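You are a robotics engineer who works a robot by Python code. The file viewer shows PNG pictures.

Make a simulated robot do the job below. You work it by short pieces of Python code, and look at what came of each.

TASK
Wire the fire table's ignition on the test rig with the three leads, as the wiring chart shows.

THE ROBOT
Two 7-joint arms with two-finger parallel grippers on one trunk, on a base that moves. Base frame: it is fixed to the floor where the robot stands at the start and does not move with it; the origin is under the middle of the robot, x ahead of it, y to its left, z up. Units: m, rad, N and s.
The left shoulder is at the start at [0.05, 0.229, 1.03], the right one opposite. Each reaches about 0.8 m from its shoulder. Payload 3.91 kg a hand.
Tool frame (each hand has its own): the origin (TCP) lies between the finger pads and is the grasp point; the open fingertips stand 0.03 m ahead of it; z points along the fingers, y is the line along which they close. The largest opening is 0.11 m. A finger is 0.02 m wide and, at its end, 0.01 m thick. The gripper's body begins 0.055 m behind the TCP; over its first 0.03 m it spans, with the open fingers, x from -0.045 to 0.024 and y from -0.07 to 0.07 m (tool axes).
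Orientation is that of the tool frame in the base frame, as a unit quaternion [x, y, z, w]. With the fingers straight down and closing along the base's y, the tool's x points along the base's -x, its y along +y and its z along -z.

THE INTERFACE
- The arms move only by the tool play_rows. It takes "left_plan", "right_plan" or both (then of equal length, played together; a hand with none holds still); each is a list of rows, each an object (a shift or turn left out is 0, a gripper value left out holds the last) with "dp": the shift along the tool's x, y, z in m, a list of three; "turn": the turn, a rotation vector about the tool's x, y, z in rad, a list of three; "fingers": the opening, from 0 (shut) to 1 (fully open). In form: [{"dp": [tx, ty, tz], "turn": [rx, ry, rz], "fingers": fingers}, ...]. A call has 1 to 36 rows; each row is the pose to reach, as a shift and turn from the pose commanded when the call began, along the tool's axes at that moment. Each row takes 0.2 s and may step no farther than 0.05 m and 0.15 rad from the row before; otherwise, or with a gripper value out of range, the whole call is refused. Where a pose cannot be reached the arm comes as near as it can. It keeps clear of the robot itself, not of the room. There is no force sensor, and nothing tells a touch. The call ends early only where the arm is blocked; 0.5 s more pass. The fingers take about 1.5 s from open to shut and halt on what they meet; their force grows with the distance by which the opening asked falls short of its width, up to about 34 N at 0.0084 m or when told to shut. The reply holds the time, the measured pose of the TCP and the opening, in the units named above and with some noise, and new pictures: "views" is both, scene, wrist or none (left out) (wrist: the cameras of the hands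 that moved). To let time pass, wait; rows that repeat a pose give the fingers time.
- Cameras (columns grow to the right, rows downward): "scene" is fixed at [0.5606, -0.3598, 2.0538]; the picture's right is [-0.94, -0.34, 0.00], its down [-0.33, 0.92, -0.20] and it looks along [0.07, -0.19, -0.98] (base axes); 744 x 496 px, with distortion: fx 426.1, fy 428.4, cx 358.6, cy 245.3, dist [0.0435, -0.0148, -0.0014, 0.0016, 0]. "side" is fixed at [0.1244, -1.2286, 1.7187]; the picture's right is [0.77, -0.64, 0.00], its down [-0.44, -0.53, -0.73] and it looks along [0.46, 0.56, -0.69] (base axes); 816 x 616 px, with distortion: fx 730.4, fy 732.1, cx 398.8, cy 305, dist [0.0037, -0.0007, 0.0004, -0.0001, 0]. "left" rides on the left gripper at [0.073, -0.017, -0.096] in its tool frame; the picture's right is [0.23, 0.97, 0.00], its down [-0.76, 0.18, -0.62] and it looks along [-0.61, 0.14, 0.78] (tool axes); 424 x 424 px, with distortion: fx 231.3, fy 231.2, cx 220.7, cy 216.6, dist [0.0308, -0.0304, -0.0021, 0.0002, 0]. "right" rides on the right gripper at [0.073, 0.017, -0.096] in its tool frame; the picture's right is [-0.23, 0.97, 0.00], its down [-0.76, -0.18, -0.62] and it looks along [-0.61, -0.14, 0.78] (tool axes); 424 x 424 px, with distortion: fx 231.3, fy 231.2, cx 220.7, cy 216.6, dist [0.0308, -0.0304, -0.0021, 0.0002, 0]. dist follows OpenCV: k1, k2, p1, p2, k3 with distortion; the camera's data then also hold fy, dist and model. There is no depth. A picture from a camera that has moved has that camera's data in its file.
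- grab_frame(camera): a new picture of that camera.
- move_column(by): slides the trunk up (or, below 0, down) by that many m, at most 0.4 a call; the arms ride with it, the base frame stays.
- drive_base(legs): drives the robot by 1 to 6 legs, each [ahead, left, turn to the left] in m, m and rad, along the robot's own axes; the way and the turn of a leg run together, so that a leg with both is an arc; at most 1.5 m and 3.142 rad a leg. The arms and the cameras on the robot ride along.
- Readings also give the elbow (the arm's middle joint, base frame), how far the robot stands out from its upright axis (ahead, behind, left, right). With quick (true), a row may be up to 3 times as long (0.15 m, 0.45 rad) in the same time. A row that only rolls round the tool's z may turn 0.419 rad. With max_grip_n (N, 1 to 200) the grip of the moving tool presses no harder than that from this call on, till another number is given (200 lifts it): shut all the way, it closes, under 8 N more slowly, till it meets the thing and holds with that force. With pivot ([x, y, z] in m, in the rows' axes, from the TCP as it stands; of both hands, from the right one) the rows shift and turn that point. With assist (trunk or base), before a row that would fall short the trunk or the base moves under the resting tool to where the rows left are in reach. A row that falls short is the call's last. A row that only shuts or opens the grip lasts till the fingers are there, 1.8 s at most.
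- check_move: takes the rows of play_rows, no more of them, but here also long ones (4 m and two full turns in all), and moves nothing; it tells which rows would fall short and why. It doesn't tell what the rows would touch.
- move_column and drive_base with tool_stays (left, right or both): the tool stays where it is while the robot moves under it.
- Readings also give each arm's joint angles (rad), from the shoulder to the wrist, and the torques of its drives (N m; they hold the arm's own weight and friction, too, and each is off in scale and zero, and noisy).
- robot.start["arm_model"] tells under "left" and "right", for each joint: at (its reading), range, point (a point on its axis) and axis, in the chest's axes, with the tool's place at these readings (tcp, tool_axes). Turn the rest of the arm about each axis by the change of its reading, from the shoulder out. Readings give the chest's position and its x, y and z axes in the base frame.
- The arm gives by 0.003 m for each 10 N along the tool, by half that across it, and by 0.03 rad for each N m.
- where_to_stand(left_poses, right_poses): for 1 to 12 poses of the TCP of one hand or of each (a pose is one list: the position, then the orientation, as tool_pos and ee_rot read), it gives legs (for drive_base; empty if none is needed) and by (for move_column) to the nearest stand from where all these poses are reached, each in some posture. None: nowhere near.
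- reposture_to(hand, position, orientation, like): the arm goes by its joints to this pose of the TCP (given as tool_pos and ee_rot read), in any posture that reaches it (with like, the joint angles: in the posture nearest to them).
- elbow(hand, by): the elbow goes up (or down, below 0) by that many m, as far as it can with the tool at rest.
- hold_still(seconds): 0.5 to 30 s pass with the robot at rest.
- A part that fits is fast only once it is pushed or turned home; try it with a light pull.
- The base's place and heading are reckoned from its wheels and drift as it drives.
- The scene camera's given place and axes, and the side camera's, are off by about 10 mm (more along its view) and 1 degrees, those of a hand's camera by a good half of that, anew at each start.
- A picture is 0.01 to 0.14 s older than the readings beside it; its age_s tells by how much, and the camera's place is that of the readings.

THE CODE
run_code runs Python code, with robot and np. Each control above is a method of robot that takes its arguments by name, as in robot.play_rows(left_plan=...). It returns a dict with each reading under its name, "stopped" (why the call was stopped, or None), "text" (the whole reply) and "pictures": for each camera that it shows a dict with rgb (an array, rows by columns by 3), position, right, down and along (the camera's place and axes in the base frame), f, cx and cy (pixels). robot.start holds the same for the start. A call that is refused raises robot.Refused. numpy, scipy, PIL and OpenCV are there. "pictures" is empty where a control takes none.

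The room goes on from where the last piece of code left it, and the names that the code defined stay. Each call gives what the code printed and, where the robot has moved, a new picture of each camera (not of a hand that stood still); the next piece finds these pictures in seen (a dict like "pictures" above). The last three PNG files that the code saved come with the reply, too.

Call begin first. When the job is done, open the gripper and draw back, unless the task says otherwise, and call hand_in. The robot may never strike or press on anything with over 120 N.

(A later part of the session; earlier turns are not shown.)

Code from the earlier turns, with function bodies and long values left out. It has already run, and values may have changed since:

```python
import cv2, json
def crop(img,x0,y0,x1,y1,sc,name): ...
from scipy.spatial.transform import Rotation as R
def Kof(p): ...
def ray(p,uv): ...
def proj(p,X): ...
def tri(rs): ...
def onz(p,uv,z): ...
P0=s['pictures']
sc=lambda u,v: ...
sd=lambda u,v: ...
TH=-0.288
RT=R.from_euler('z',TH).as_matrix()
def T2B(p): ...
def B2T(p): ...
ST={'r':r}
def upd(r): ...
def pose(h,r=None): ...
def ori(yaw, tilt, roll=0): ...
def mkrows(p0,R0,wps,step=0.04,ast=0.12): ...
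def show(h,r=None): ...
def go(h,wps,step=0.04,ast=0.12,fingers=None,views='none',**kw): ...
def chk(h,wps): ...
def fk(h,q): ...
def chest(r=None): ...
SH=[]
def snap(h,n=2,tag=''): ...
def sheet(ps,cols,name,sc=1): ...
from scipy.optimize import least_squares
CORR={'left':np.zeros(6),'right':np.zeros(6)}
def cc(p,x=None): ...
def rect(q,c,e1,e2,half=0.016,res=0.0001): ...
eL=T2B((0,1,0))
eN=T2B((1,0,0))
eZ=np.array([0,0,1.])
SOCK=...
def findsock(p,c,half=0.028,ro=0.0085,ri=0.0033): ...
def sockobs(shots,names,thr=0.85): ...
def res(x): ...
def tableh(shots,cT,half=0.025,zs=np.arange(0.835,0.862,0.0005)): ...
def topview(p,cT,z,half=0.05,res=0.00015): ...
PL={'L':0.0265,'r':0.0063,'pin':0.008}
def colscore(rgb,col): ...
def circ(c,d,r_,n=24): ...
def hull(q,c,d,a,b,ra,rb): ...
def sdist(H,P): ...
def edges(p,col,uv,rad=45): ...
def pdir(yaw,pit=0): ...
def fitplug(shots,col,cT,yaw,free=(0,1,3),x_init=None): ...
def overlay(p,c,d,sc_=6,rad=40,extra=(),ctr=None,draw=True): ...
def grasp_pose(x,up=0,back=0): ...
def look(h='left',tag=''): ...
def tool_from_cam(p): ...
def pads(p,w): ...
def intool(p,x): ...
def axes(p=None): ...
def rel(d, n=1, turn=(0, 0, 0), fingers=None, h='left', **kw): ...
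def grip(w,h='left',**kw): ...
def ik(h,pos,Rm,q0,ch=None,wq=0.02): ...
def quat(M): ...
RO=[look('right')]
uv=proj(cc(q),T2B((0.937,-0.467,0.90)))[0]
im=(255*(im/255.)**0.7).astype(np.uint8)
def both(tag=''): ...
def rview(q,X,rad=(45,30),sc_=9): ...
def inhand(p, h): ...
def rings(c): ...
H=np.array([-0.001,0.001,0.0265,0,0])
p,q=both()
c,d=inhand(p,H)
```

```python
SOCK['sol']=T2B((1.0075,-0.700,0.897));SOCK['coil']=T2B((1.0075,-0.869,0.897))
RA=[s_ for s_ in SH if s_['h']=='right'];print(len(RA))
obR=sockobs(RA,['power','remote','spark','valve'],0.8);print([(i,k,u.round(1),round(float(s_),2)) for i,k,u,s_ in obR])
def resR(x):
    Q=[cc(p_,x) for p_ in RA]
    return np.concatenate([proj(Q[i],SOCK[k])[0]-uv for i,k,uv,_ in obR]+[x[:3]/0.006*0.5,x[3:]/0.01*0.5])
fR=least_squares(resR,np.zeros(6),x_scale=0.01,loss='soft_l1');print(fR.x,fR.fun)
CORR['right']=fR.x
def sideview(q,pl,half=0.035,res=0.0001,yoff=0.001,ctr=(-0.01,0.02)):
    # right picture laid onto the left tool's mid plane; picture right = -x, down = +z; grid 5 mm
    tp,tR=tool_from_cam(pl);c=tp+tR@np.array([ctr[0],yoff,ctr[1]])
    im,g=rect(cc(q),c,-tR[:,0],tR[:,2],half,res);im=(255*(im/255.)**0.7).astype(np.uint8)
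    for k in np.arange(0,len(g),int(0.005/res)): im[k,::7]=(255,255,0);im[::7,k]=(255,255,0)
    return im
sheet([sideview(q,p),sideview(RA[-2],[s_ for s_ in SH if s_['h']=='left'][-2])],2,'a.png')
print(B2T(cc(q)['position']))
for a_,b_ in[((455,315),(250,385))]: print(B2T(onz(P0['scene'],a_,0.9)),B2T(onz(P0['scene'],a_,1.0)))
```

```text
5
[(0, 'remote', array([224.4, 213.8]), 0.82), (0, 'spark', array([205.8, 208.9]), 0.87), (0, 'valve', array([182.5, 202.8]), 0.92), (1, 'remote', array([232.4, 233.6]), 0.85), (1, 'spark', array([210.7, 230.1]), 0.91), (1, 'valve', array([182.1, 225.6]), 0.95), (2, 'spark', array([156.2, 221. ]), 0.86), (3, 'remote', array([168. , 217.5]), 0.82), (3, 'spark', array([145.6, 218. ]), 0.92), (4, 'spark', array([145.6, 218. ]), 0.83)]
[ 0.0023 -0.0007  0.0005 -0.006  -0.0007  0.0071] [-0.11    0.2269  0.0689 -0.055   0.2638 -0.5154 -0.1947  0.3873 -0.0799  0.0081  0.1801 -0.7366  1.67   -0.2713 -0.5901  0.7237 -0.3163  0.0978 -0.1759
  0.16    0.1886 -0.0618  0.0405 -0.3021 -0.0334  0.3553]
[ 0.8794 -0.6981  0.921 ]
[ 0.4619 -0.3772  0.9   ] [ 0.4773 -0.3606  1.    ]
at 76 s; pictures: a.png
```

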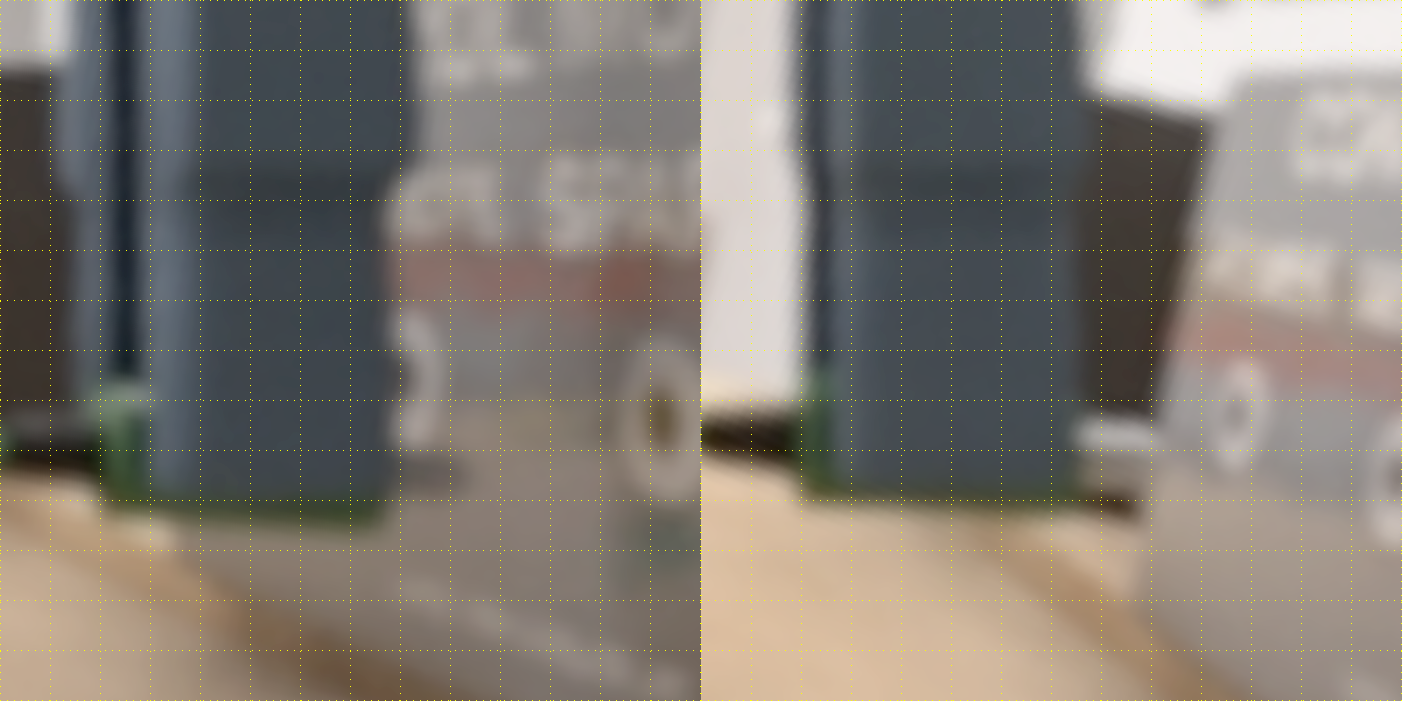

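```python
H=np.array([0.0,0.001,0.029,0,0]);c,d=inhand(p,H)
sheet([overlay(p,c,d,8,45,rings(SOCK['spark']),ctr=(226,180))],1,'a.png')
OFF=np.zeros(3)
def T2B(p): return RT@np.array(p,float)+OFF
def B2T(p): return (np.array(p,float)-OFF)@RT
def D2B(d): return RT@np.array(d,float)
def pdir(yaw,pit=0): return D2B((np.cos(yaw)*np.cos(pit),np.sin(yaw)*np.cos(pit),np.sin(pit)))
def show(h,r=None):
    r=r or ST['r'];p,Rm=pose(h,r)
    print(h,'T',B2T(p),'z',Rm[:,2]@RT,'-x',-Rm[:,0]@RT,'w',r[h+'_gripper_width'],'q',r[h+'_joint angles'],'elb',B2T(r[h+'_elbow']),'t',r['t'])
SOCKT={k:B2T(v) for k,v in SOCK.items()}
rel((-0.03,0,0.003),2)
go('right',[(T2B((0.87,-0.66,0.97)),ori(75,40)),(T2B((0.80,-0.76,1.06)),ori(80,35))]);show('right')
qd=ik('right',T2B((0.80,-0.76,1.06)),ori(80,35),np.array(ST['r']['right_joint angles'])+[0,0,0,0,-3.14,-2*ST['r']['right_joint angles'][5],3.14]);print(qd)
upd(robot.reposture_to(hand='right',position=T2B((0.80,-0.76,1.06)).tolist(),orientation=quat(ori(80,35)),like=qd[0].tolist()));show('right')
r=upd(robot.drive_base(legs=[[0.07,-0.02,0]],tool_stays='left'));print(r['text']);show('left');show('right')
```

```text
right T [ 0.8023 -0.7587  1.0626] z [ 0.0974  0.5658 -0.8187] -x [0.1472 0.8054 0.5741] w 0.1098 q [-0.499, 2.068, 0.724, 1.573, 2.546, -1.428, -1.066] elb [ 0.499  -0.9436  1.1642] t 79.2
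(array([-0.4926,  2.0587,  0.7216,  1.5842, -0.6035,  1.424 ,  2.0731]), np.float64(4.723198280180365e-07), np.float64(2.8265077285155826e-06), array([ 0.4957, -0.9446,  1.1612]))
right T [ 0.7998 -0.7595  1.0613] z [ 0.0958  0.5636 -0.8205] -x [0.1416 0.8082 0.5716] w 0.1098 q [-0.447, 2.091, 0.648, 1.578, -0.562, 1.41, 2.042] elb [ 0.4939 -0.9399  1.1695] t 85.3
t: 87.5
left_tool_pos: [0.7599, -0.7123, 0.9262]
left_ee_rot: [0.146, 0.989, -0.002, 0.001]
left_gripper_width: 0.0117
left_joint angles: [1.855, 0.166, -1.716, 1.279, -1.276, 1.557, -2.049]
left_joint torques: [14.5, 0.52, 5.52, -2.21, 0.07, -0.01, -0.03]
left_elbow: [0.6869, -0.4198, 1.1113]
right_tool_pos: [0.6085, -0.9954, 1.0602]
right_ee_rot: [-0.503, 0.811, 0.16, 0.254]
right_gripper_width: 0.1098
right_joint angles: [-0.449, 2.089, 0.646, 1.578, -0.562, 1.408, 2.04]
right_joint torques: [8.76, 7.45, 6.26, -2.85, 0.44, -0.27, 0.0]
right_elbow: [0.2669, -1.0787, 1.173]
trunk travel left (down, up): [-0.249, 0.254]
robot x, y, heading: [0.2787, -0.5717, -0.294]
stands out: [0.549, 0.295, 0.325, 0.56]
chest position: [0.2775, -0.5701, 1.029]
chest axes: [[0.9574, -0.2888, -0.0001], [0.2888, 0.9574, -0.0001], [0.0001, 0.0, 1.0]]
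left T [ 0.9309 -0.4671  0.9262] z [ 0.0025 -0.0037 -1.    ] -x [ 1.     -0.0051  0.0026] w 0.0117 q [1.855, 0.166, -1.716, 1.279, -1.276, 1.557, -2.049] elb [ 0.7778 -0.2074  1.1113] t 87.5
right T [ 0.8662 -0.7816  1.0602] z [ 0.0943  0.5647 -0.8199] -x [0.142  0.8075 0.5725] w 0.1098 q [-0.449, 2.089, 0.646, 1.578, -0.562, 1.408, 2.04] elb [ 0.5623 -0.9585  1.173 ] t 87.5
at 87 s; pictures: scene, right, left, side, a.png
```

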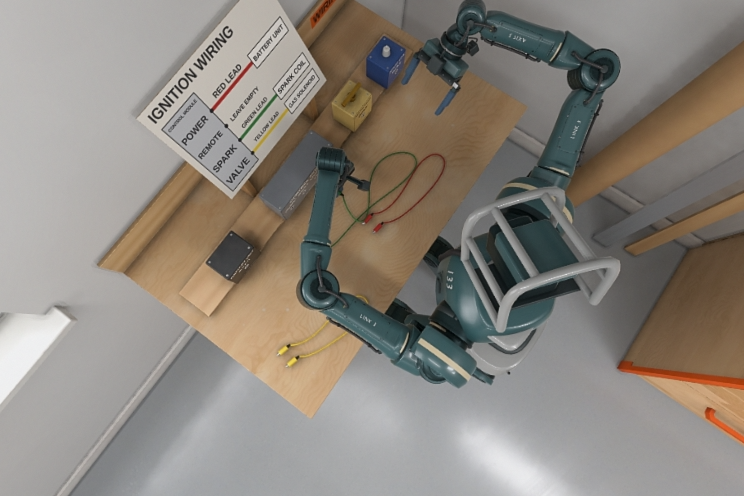

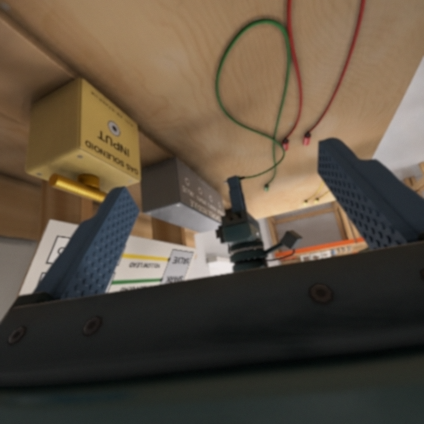

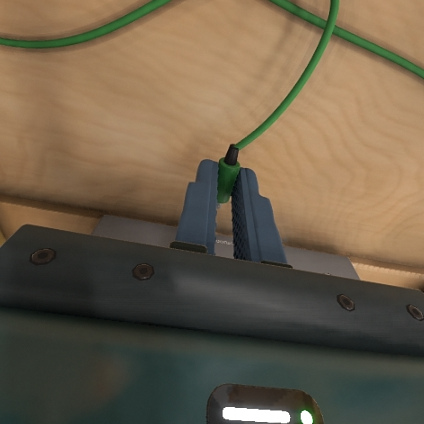

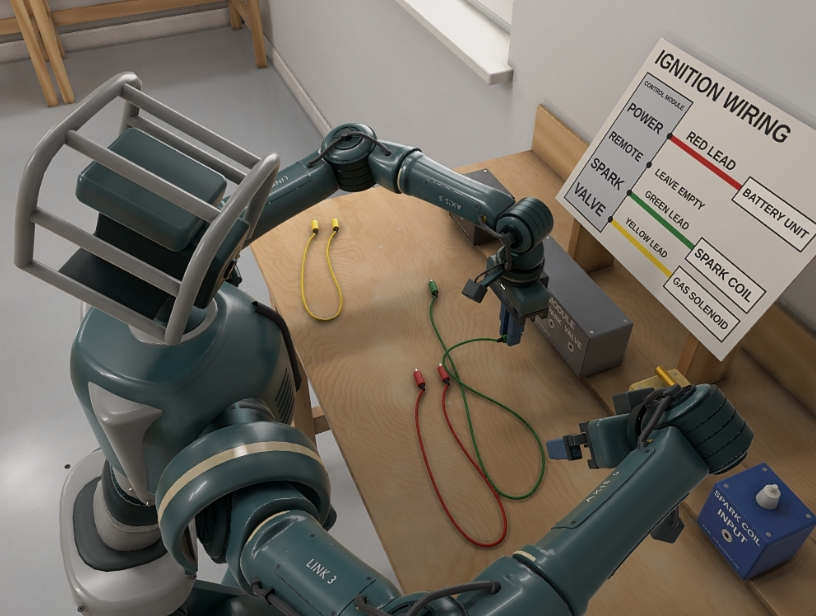

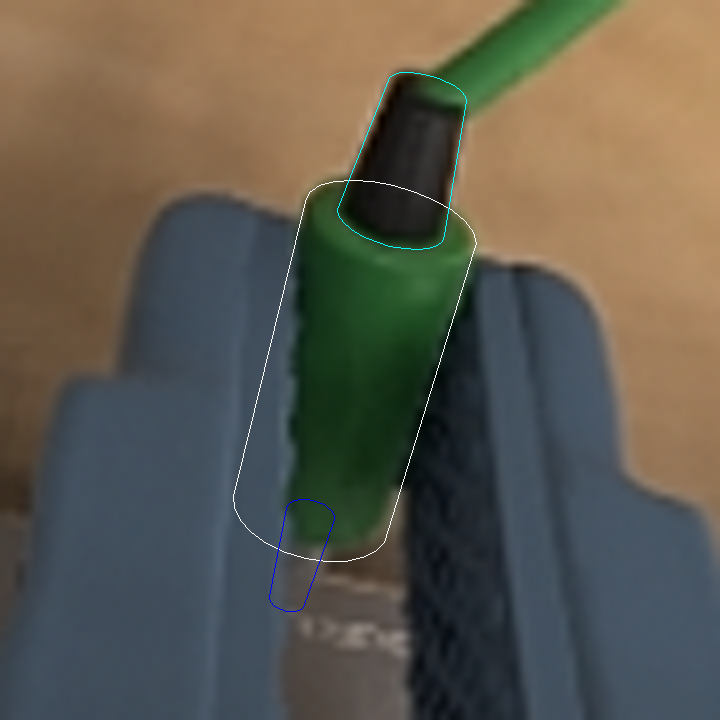

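```python
def reloc(shots,names,rot=True,thr=0.85,apply=True):
    global OFF,RT,TH,eL,eN
    ob=sockobs(shots,names,thr);print([(i,k,round(float(s_),2)) for i,k,u,s_ in ob])
    piv=np.mean([SOCK[k] for _,k,_,_ in ob],0);Q=[cc(p_) for p_ in shots]
    def mv(x,X): return R.from_euler('z',x[3]).apply(X-piv)+piv+x[:3]
    def rs(x): return np.concatenate([proj(Q[i],mv(x,SOCK[k]))[0]-uv for i,k,uv,_ in ob]+[[x[2]/0.001*0.7,x[3]/(0.02 if rot else 1e-4)*0.5]])
    f=least_squares(rs,np.zeros(4),x_scale=0.001);print('shift T',f.x[:3]@RT,'rot',f.x[3],'res',f.fun.round(1))
    if apply:
        x=f.x.copy();x[2]=0
        OFF=mv(x,OFF);TH+=x[3];RT=R.from_euler('z',TH).as_matrix();eL=D2B((0,1,0));eN=D2B((1,0,0))
        for k in SOCK:SOCK[k]=T2B(SOCKT[k])
TILT=3;H=np.array([0.0,0.001,0.0298,np.radians(-3),0])
go('right',[(T2B((0.88,-0.64,0.96)),ori(85,45))]);show('right')
go('right',[(T2B((0.92,-0.58,0.91)),ori(90,50))],step=0.02);show('right')
go('left',[(T2B((0.963,-0.468,0.927)),ori(0,TILT))],step=0.01,ast=0.05)
p,q=both();show('left');reloc([p,q],['power','remote','spark','valve'],apply=False)
c,d=inhand(p,H);print(B2T(c),d@RT)
sheet([overlay(p,c,d,7,50,rings(SOCK['spark']),ctr=(224,205)),sideview(q,p,ctr=(-0.02,0.02))[:700,:700]],2,'a.png')
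```

```text
right T [ 0.8804 -0.6364  0.9589] z [ 0.0619  0.7036 -0.7079] -x [0.0619 0.7052 0.7063] w 0.1098 q [-0.785, 2.225, 0.737, 1.822, -0.424, 0.876, 1.955] elb [ 0.6276 -0.935   1.1578] t 88.9
right T [ 0.9197 -0.5826  0.9084] z [ 0.0038  0.7638 -0.6455] -x [0.0029 0.6455 0.7638] w 0.1098 q [-1.101, 2.386, 0.895, 1.642, -0.318, 0.813, 1.763] elb [ 0.691  -0.8992  1.1274] t 90.2
left T [ 0.9631 -0.4698  0.9271] z [ 0.0523  0.0014 -0.9986] -x [ 0.9986 -0.0032  0.0523] w 0.0117 q [1.841, 0.113, -1.726, 1.145, -1.321, 1.545, -2.129] elb [ 0.7793 -0.2242  1.1111] t 91.9
[(0, 'power', 0.93), (0, 'valve', 0.92)]
shift T [-0.0008  0.0013  0.0004] rot 0.0027113543484781465 res [-0.1 -0.1  0.1 -0.   0.3  0.1]
[ 0.9652 -0.4673  0.897 ] [ 1.     -0.0042  0.0015]
at 92 s; pictures: scene, right, left, side, a.png
```

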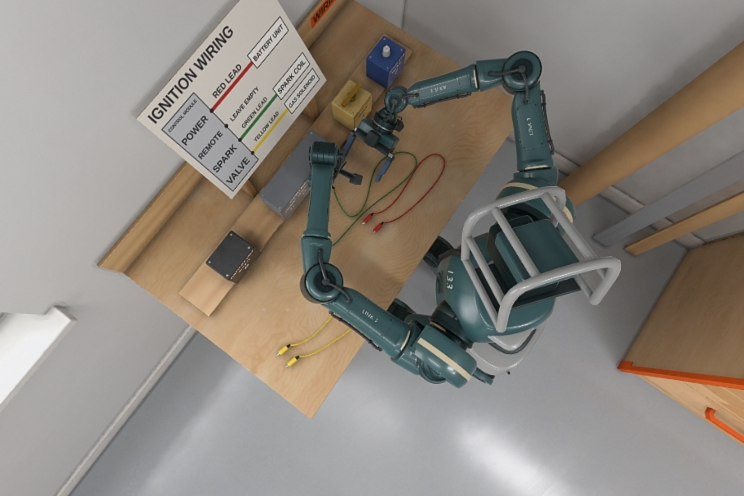

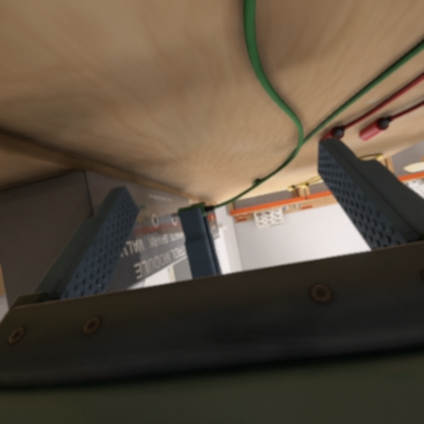

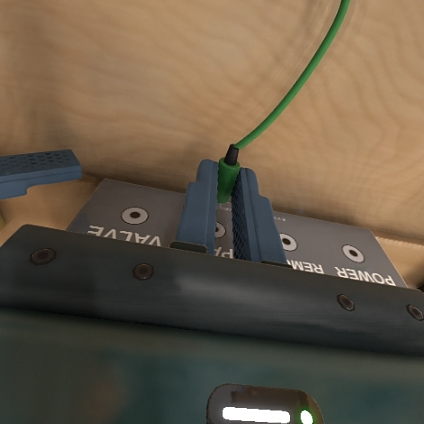

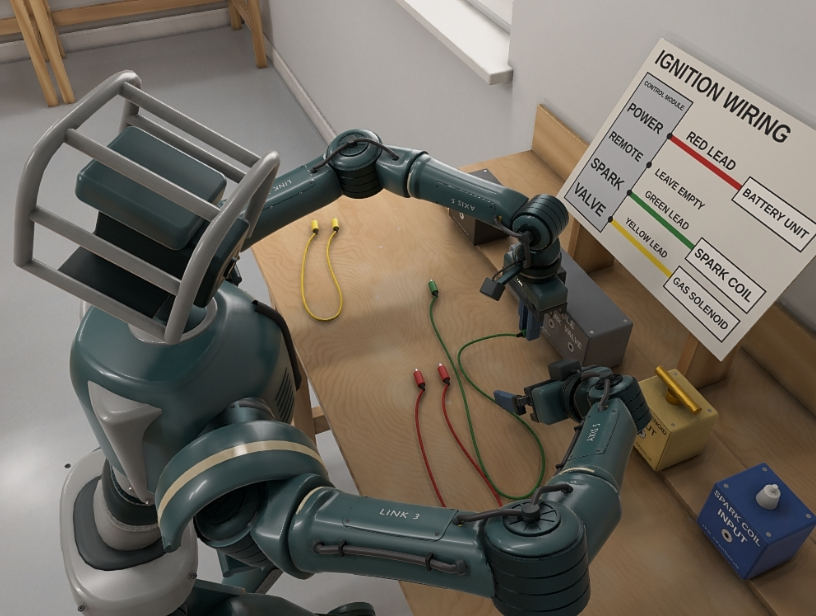

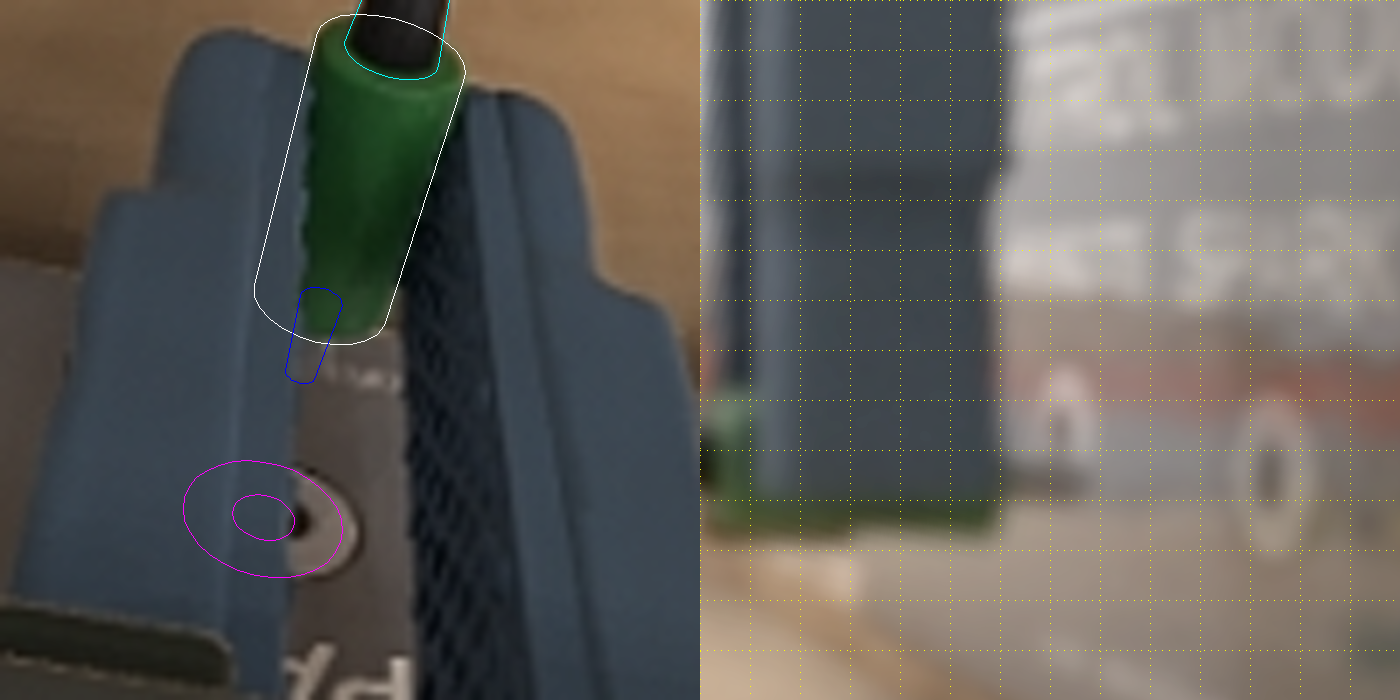

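```python
reloc([p],['power','valve'])
def status(k,names,right=True,thr=0.85):
    if right: p,q=both()
    else: p=look();q=None
    c,d=inhand(p,H);tip=c+d*(PL['L']/2+PL['pin']);S=SOCK[k]
    ob=sockobs([p],names,thr)
    if ob: S=S+np.mean([findsock(p,SOCK[k_])[2]-SOCK[k_] for _,k_,_,_ in ob],0)
    print('tip->socket (n,l,z) mm',((S-tip)@RT*1000).round(1),'by odom',((SOCK[k]-tip)@RT*1000).round(1),len(ob),'dir',d@RT,'w',ST['r']['left_gripper_width'],'tq',ST['r']['left_joint torques'])
    t=[overlay(p,c,d,7,50,rings(S),ctr=(224,195))]
    t.append(sideview(q,p,ctr=(-0.01,0.02))[:700,:700] if right else overlay(p,c,d,7,50,ctr=(224,195),draw=False))
    return t
rel((0.015,0.0015,0.0005),3)
sheet(status('spark',['power','valve']),2,'a.png')
```

```text
[(0, 'power', 0.93), (0, 'valve', 0.92)]
shift T [-0.0008  0.0013  0.0004] rot 0.0027113543484781465 res [-0.1 -0.1  0.1 -0.   0.3  0.1]
tip->socket (n,l,z) mm [ 4.3 -0.3  0. ] by odom [4.3 0.5 0.5] 2 dir [ 1.     -0.0074 -0.0006] w 0.0117 tq [15.88, 0.99, 5.07, -1.87, 0.01, -0.05, 0.01]
at 93 s; pictures: scene, left, side, a.png
```

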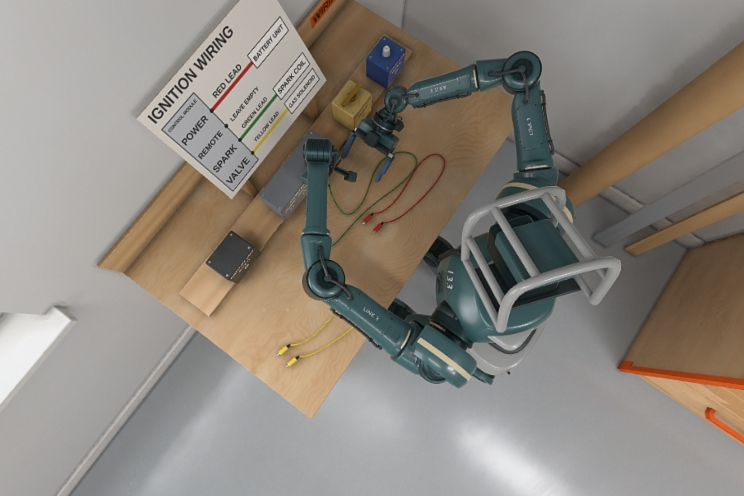

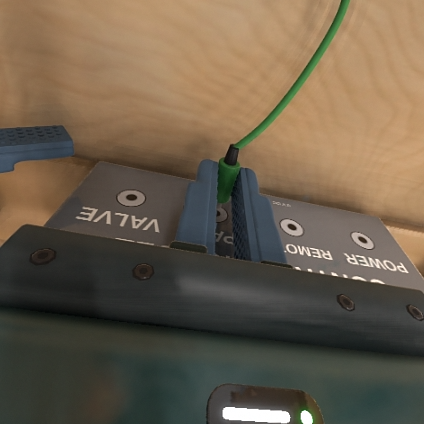

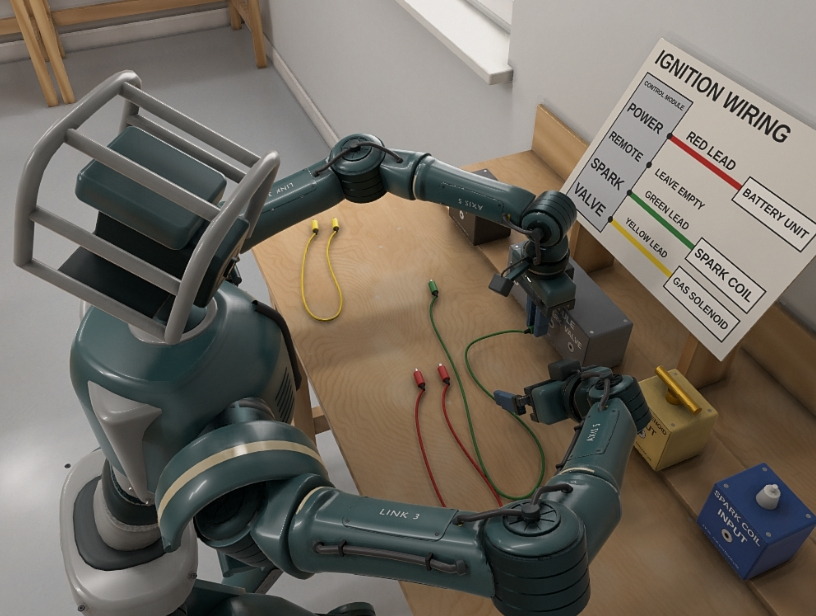

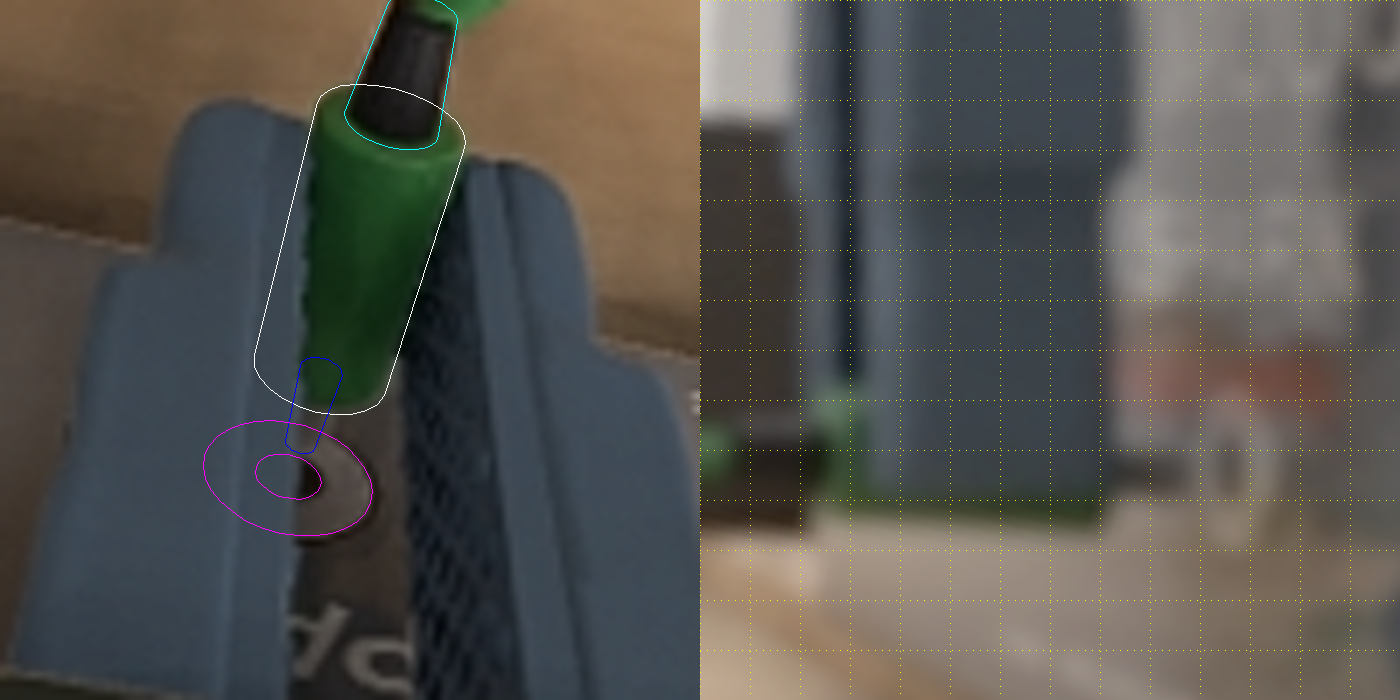

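```python
rel((0,0,0.0006),1);rel((0.008,0,0),4)
sheet(status('spark',['power','valve']),2,'a.png')
```

```text
tip->socket (n,l,z) mm [-1.9 -0.3 -1.3] by odom [-1.9  0.3 -0.9] 2 dir [ 1.     -0.0043 -0.0047] w 0.0117 tq [16.0, 0.66, 4.74, -2.65, -0.47, -0.63, -0.01]
at 96 s; pictures: scene, left, side, a.png
```

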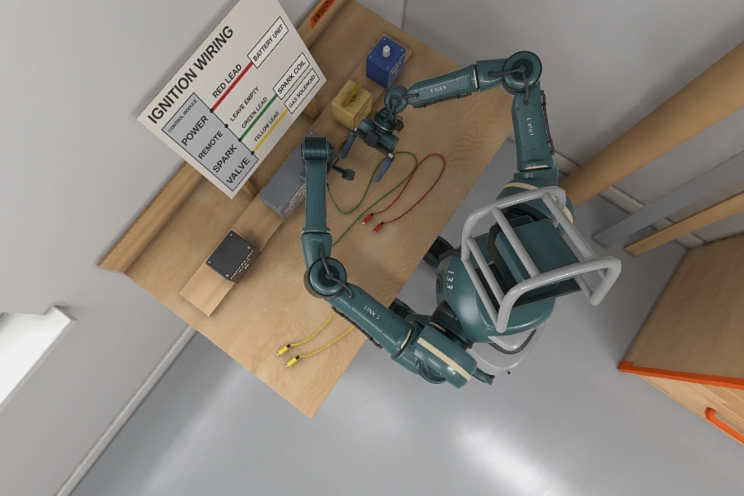

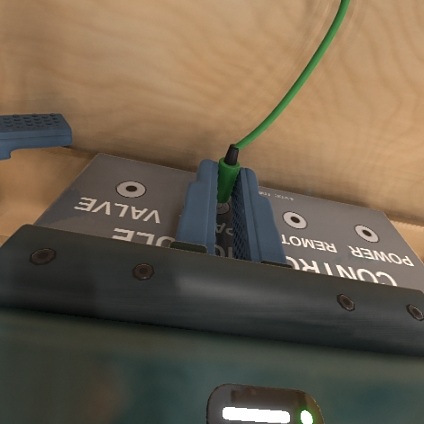

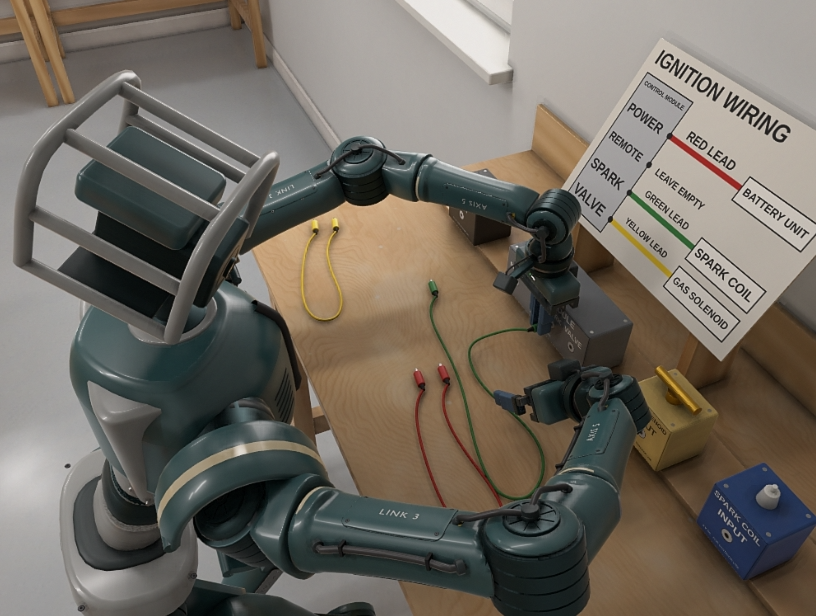

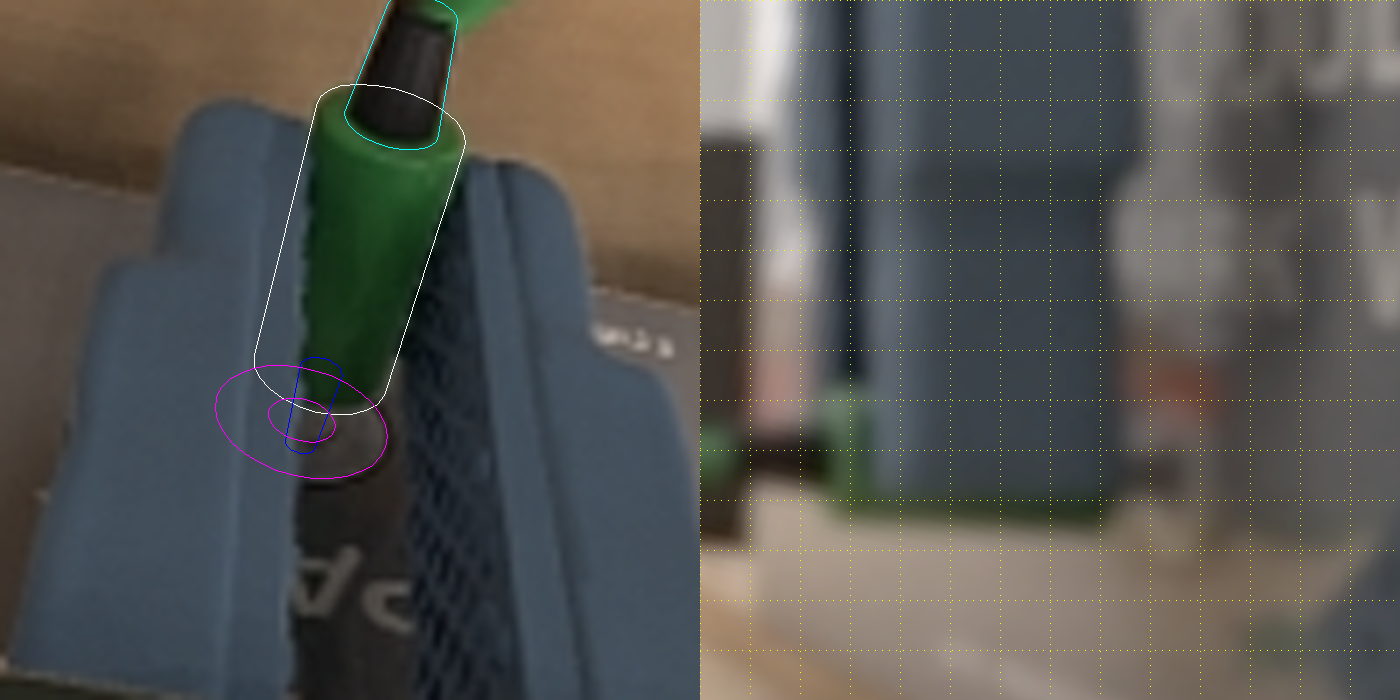

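```python
def force(tq0,r=None,h='left'):
    r=r or ST['r'];q=np.array(r[h+'_joint angles']);c,C=chest(r)
    def pt(q): p_,M,_=fk(h,q);return p_+M@np.array([-0.01,0,0.029])
    J=np.stack([(pt(q+1e-4*np.eye(7)[i])-pt(q))/1e-4 for i in range(7)],1)
    w=1/np.array([0.6,0.5,0.4,0.4,0.08,0.08,0.05]);dt=np.array(r[h+'_joint torques'])-tq0
    F=np.linalg.lstsq(J.T*w[:,None],dt*w,rcond=None)[0];return ((C@F)@RT).round(1)
tq0=np.array([15.88,0.99,5.07,-1.87,0.01,-0.05,0.01]);print(force(tq0))
rel((0.003,0,-0.0003),2);t=status('spark',['power','valve']);print(force(tq0));sheet(t,2,'a.png')
```

```text
[ 3.4 -0.9 -1. ]
tip->socket (n,l,z) mm [-3.6 -0.4 -1.1] by odom [-3.6  0.4 -0.5] 2 dir [ 1.     -0.0055 -0.0071] w 0.0117 tq [15.6, 0.76, 4.4, -2.97, -0.83, -1.25, -0.03]
[ 6.6 -2.1 -2.7]
at 97 s; pictures: scene, side, a.png
```

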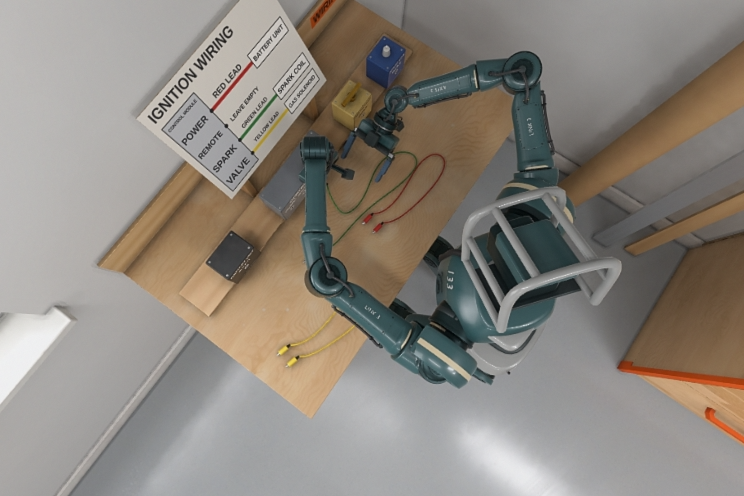

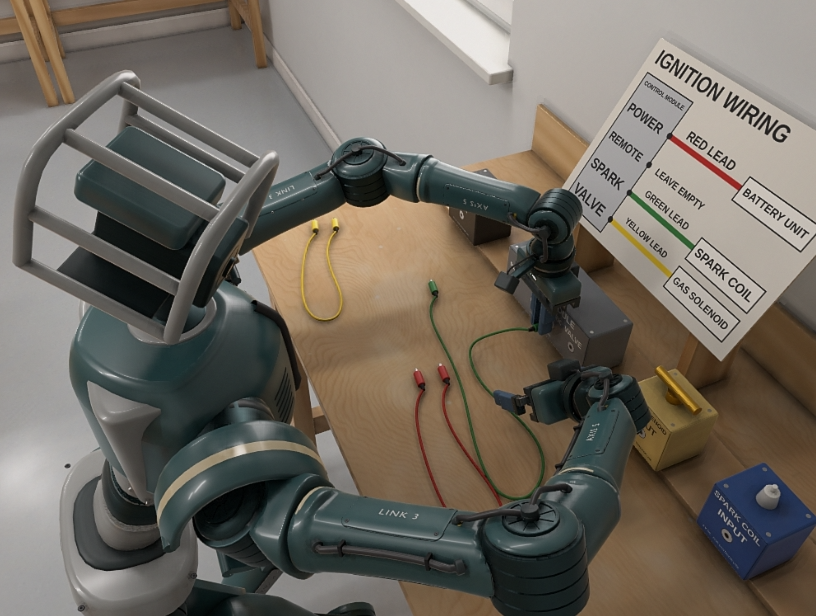

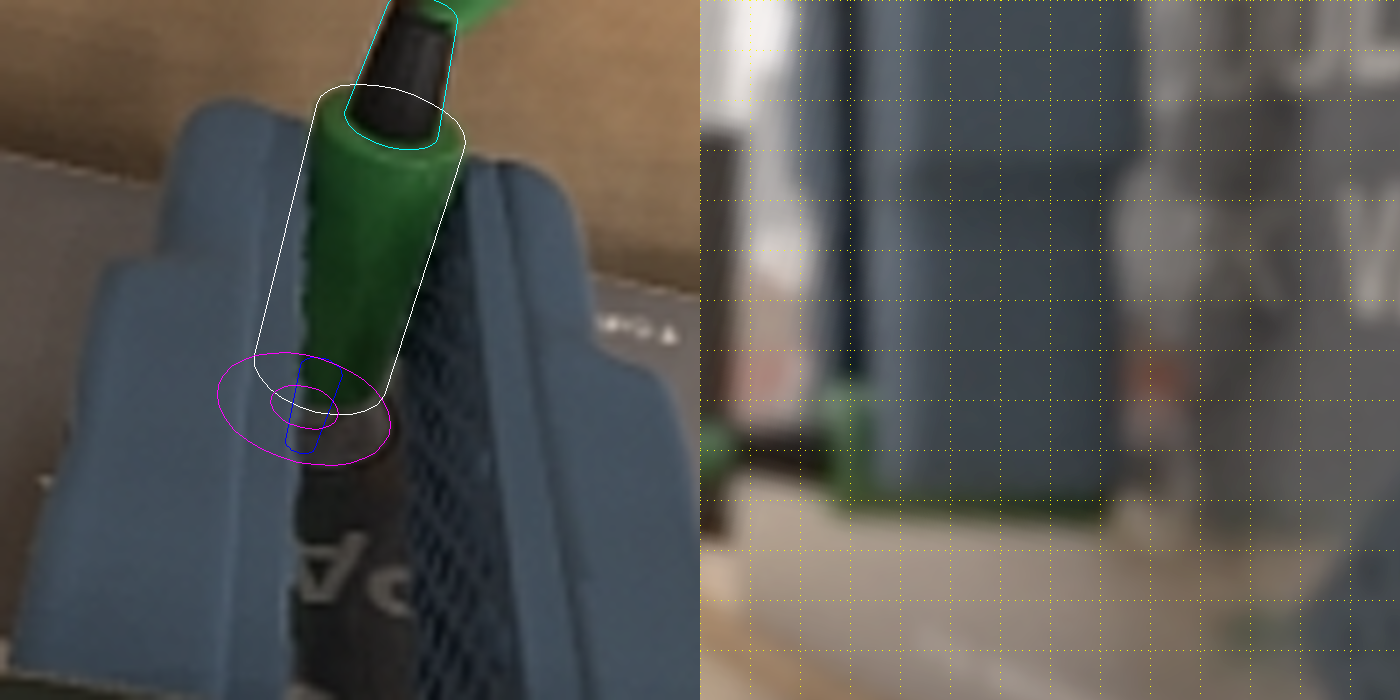

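```python
for i in range(4):
    rel((0.0025,0,0),2);t=status('spark',['power','valve']);F=force(tq0);print(F)
    if F[0]>15:break
sheet(t,2,'a.png')
```

```text
tip->socket (n,l,z) mm [-4.2 -0.  -1.8] by odom [-4.2  1.3 -0.9] 2 dir [ 0.9999 -0.0066 -0.0109] w 0.0117 tq [16.65, 1.71, 4.6, -3.71, -1.36, -1.75, -0.03]
[ 9.8 -2.3 -1.5]
tip->socket (n,l,z) mm [-8.5 -0.7  0. ] by odom [-8.5 -0.3 -0.8] 2 dir [ 0.9999 -0.0061 -0.0094] w 0.0117 tq [16.74, 1.16, 4.7, -3.54, -1.11, -1.68, -0.05]
[ 8.8 -2.7 -1.2]
tip->socket (n,l,z) mm [-9.7 -0.7 -0.1] by odom [-9.7 -0.1 -1.3] 2 dir [ 0.9999 -0.0084 -0.0132] w 0.0117 tq [16.97, 1.98, 4.37, -4.03, -1.55, -1.85, -0.03]
[10.8 -1.9 -1.3]
tip->socket (n,l,z) mm [-9.9 -0.8  0.2] by odom [-9.9  1.1 -0.4] 2 dir [ 0.9998 -0.0081 -0.0195] w 0.0117 tq [17.53, 2.39, 4.28, -4.91, -2.13, -2.66, -0.08]
[15.3 -3.  -1.5]
at 101 s; pictures: scene, left, side, a.png
```

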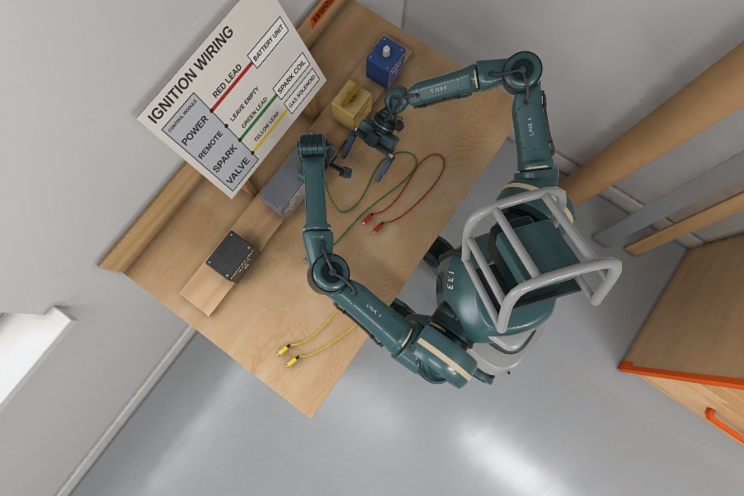

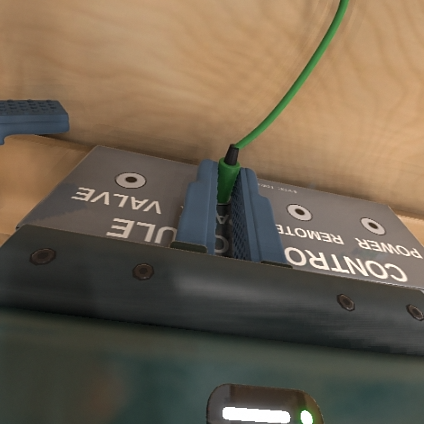

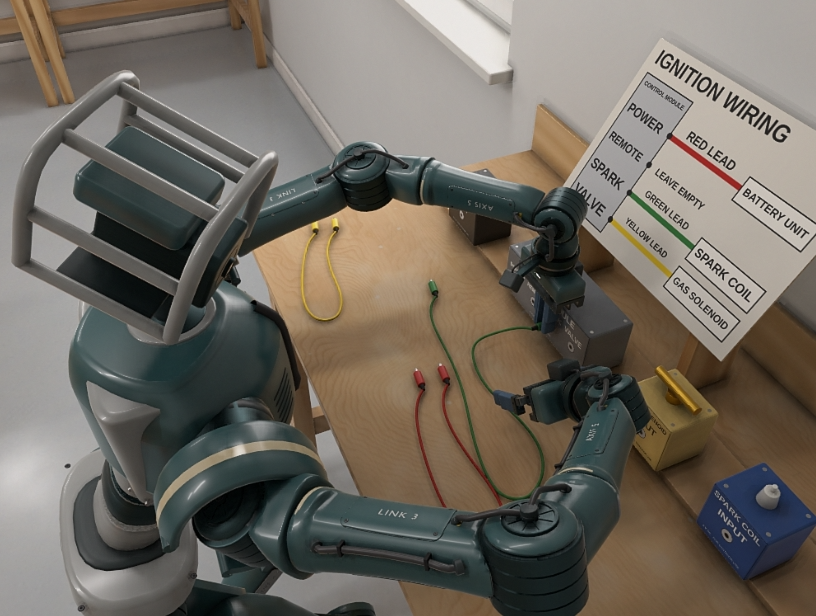

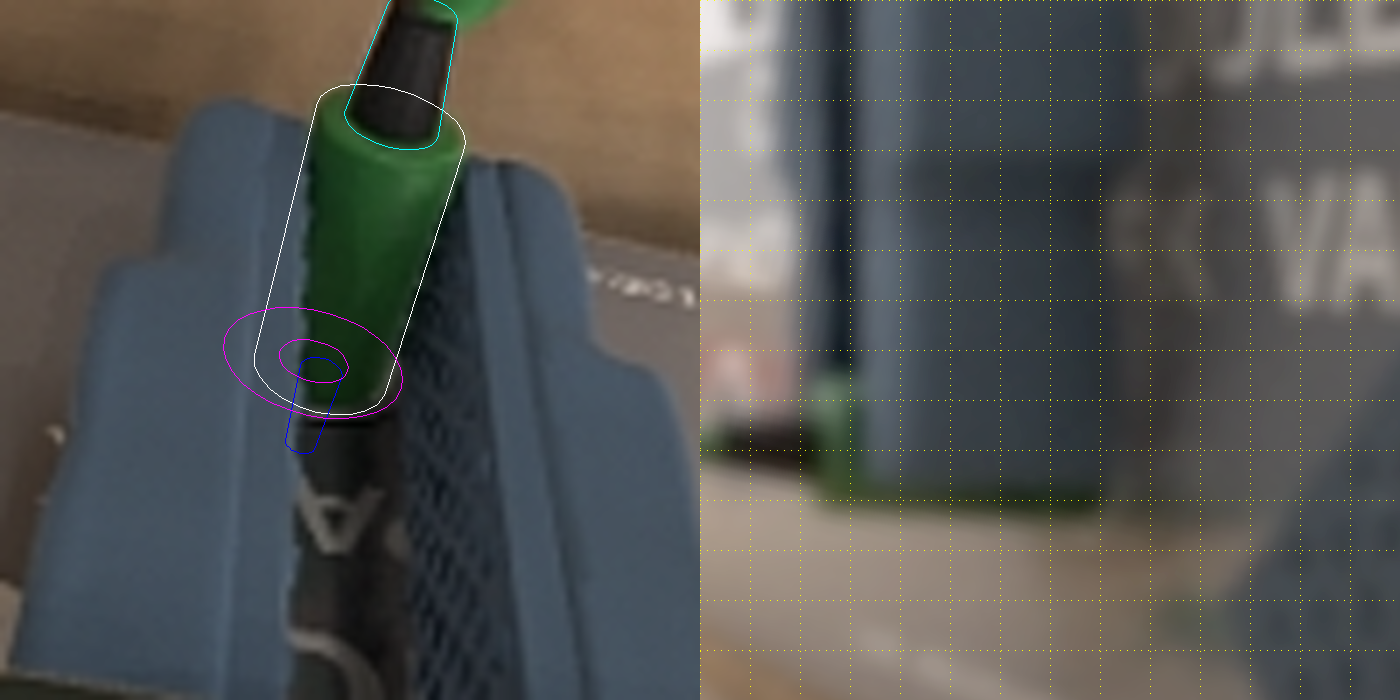

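```python
rel((0.002,0,0),2);t=status('spark',['power','valve'],False);print(force(tq0))
rel((-0.009,0,0),5);t=status('spark',['power','valve'],False);print(force(tq0))
rel((-0.0025,0,0),2);t=status('spark',['power','valve']);print(force(tq0))
sheet(t,2,'a.png')
```

```text
tip->socket (n,l,z) mm [-10.2  -0.8   0.6] by odom [-10.2   0.2  -0.1] 2 dir [ 0.9997 -0.0073 -0.0251] w 0.0117 tq [18.19, 2.98, 4.19, -5.95, -2.81, -3.48, -0.11]
[20.1 -3.8 -1.5]
tip->socket (n,l,z) mm [-9.7 -0.6 -0.3] by odom [-9.7 -0.   0.1] 2 dir [ 1.     -0.0062  0.0002] w 0.0117 tq [15.91, 0.25, 4.76, -1.75, 0.08, 0.0, -0.01]
[-0.4 -0.1 -0.5]
tip->socket (n,l,z) mm [-7.9  0.2 -2.7] by odom [-7.9 -0.1 -0.7] 2 dir [ 1.     -0.0054  0.0062] w 0.0117 tq [15.41, -0.31, 4.95, -0.86, 0.75, 0.72, 0.03]
[-4.9  0.6 -0.1]
at 105 s; pictures: scene, side, a.png
```

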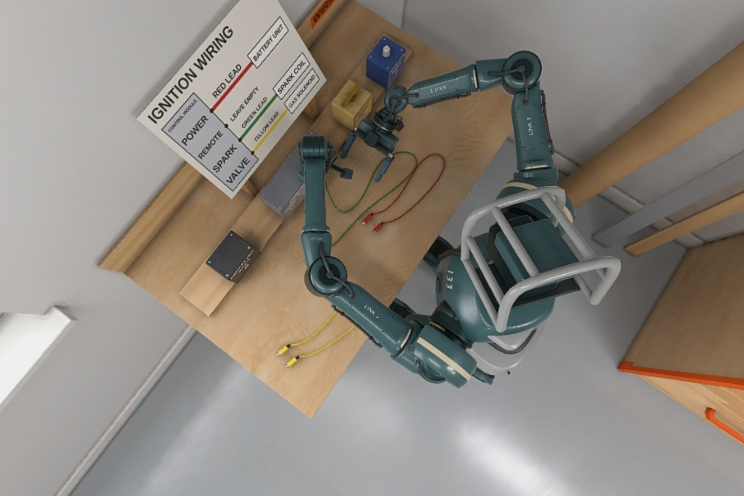

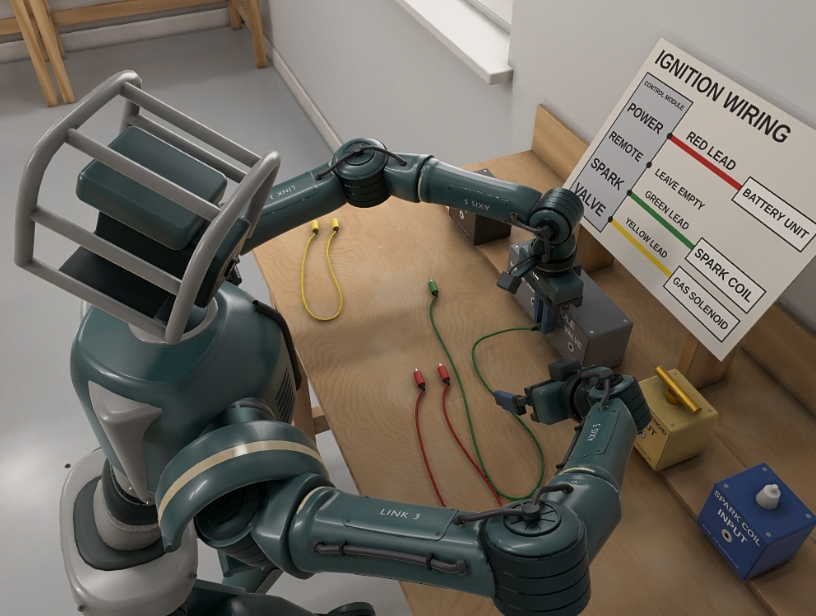

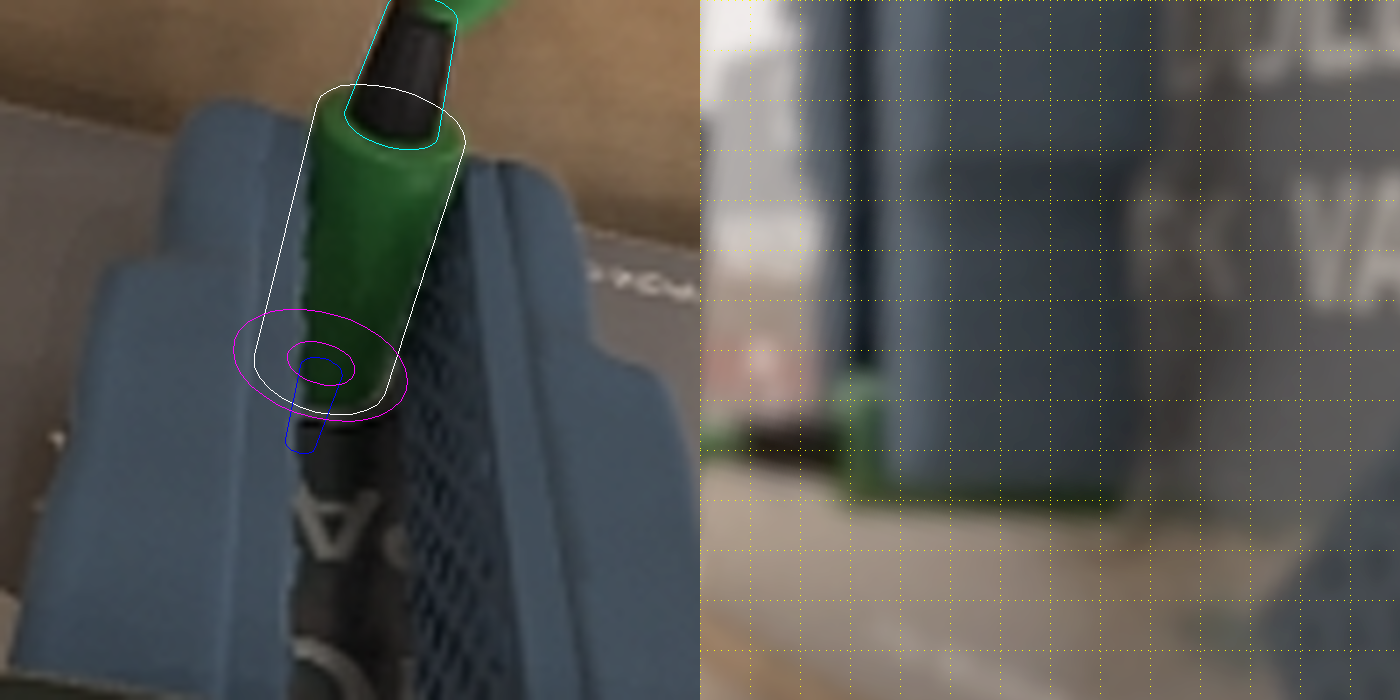

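```python
rel((0.0025+0.006,0,0),4);print(force(tq0));rel((-0.0055,0,0),3);print(force(tq0))
grip(0.03);p,q=both();t1=sideview(q,p)[:700,:700];pp=p
rel((-0.004,0,0.045),4);p,q=both();show('left')
t2=sideview(q,pp)[:700,:700]
sheet([t1,t2],2,'a.png')
c=SOCK['spark']-eN*0.013
sheet([overlay(p,c,eN,8,40),overlay(p,c,eN,8,40,draw=False)],2,'b.png')
```

```text
[14.6 -2.7 -0.7]
[ 3.8 -1.5 -2.1]
left T [ 0.9889 -0.4683  0.9732] z [ 0.0551 -0.0043 -0.9985] -x [ 0.9985 -0.0038  0.0552] w 0.0295 q [1.883, 0.04, -1.686, 0.923, -1.3, 1.642, -2.26] elb [ 0.7763 -0.2484  1.1246] t 109.2
at 109 s; pictures: scene, left, side, a.png, b.png
```

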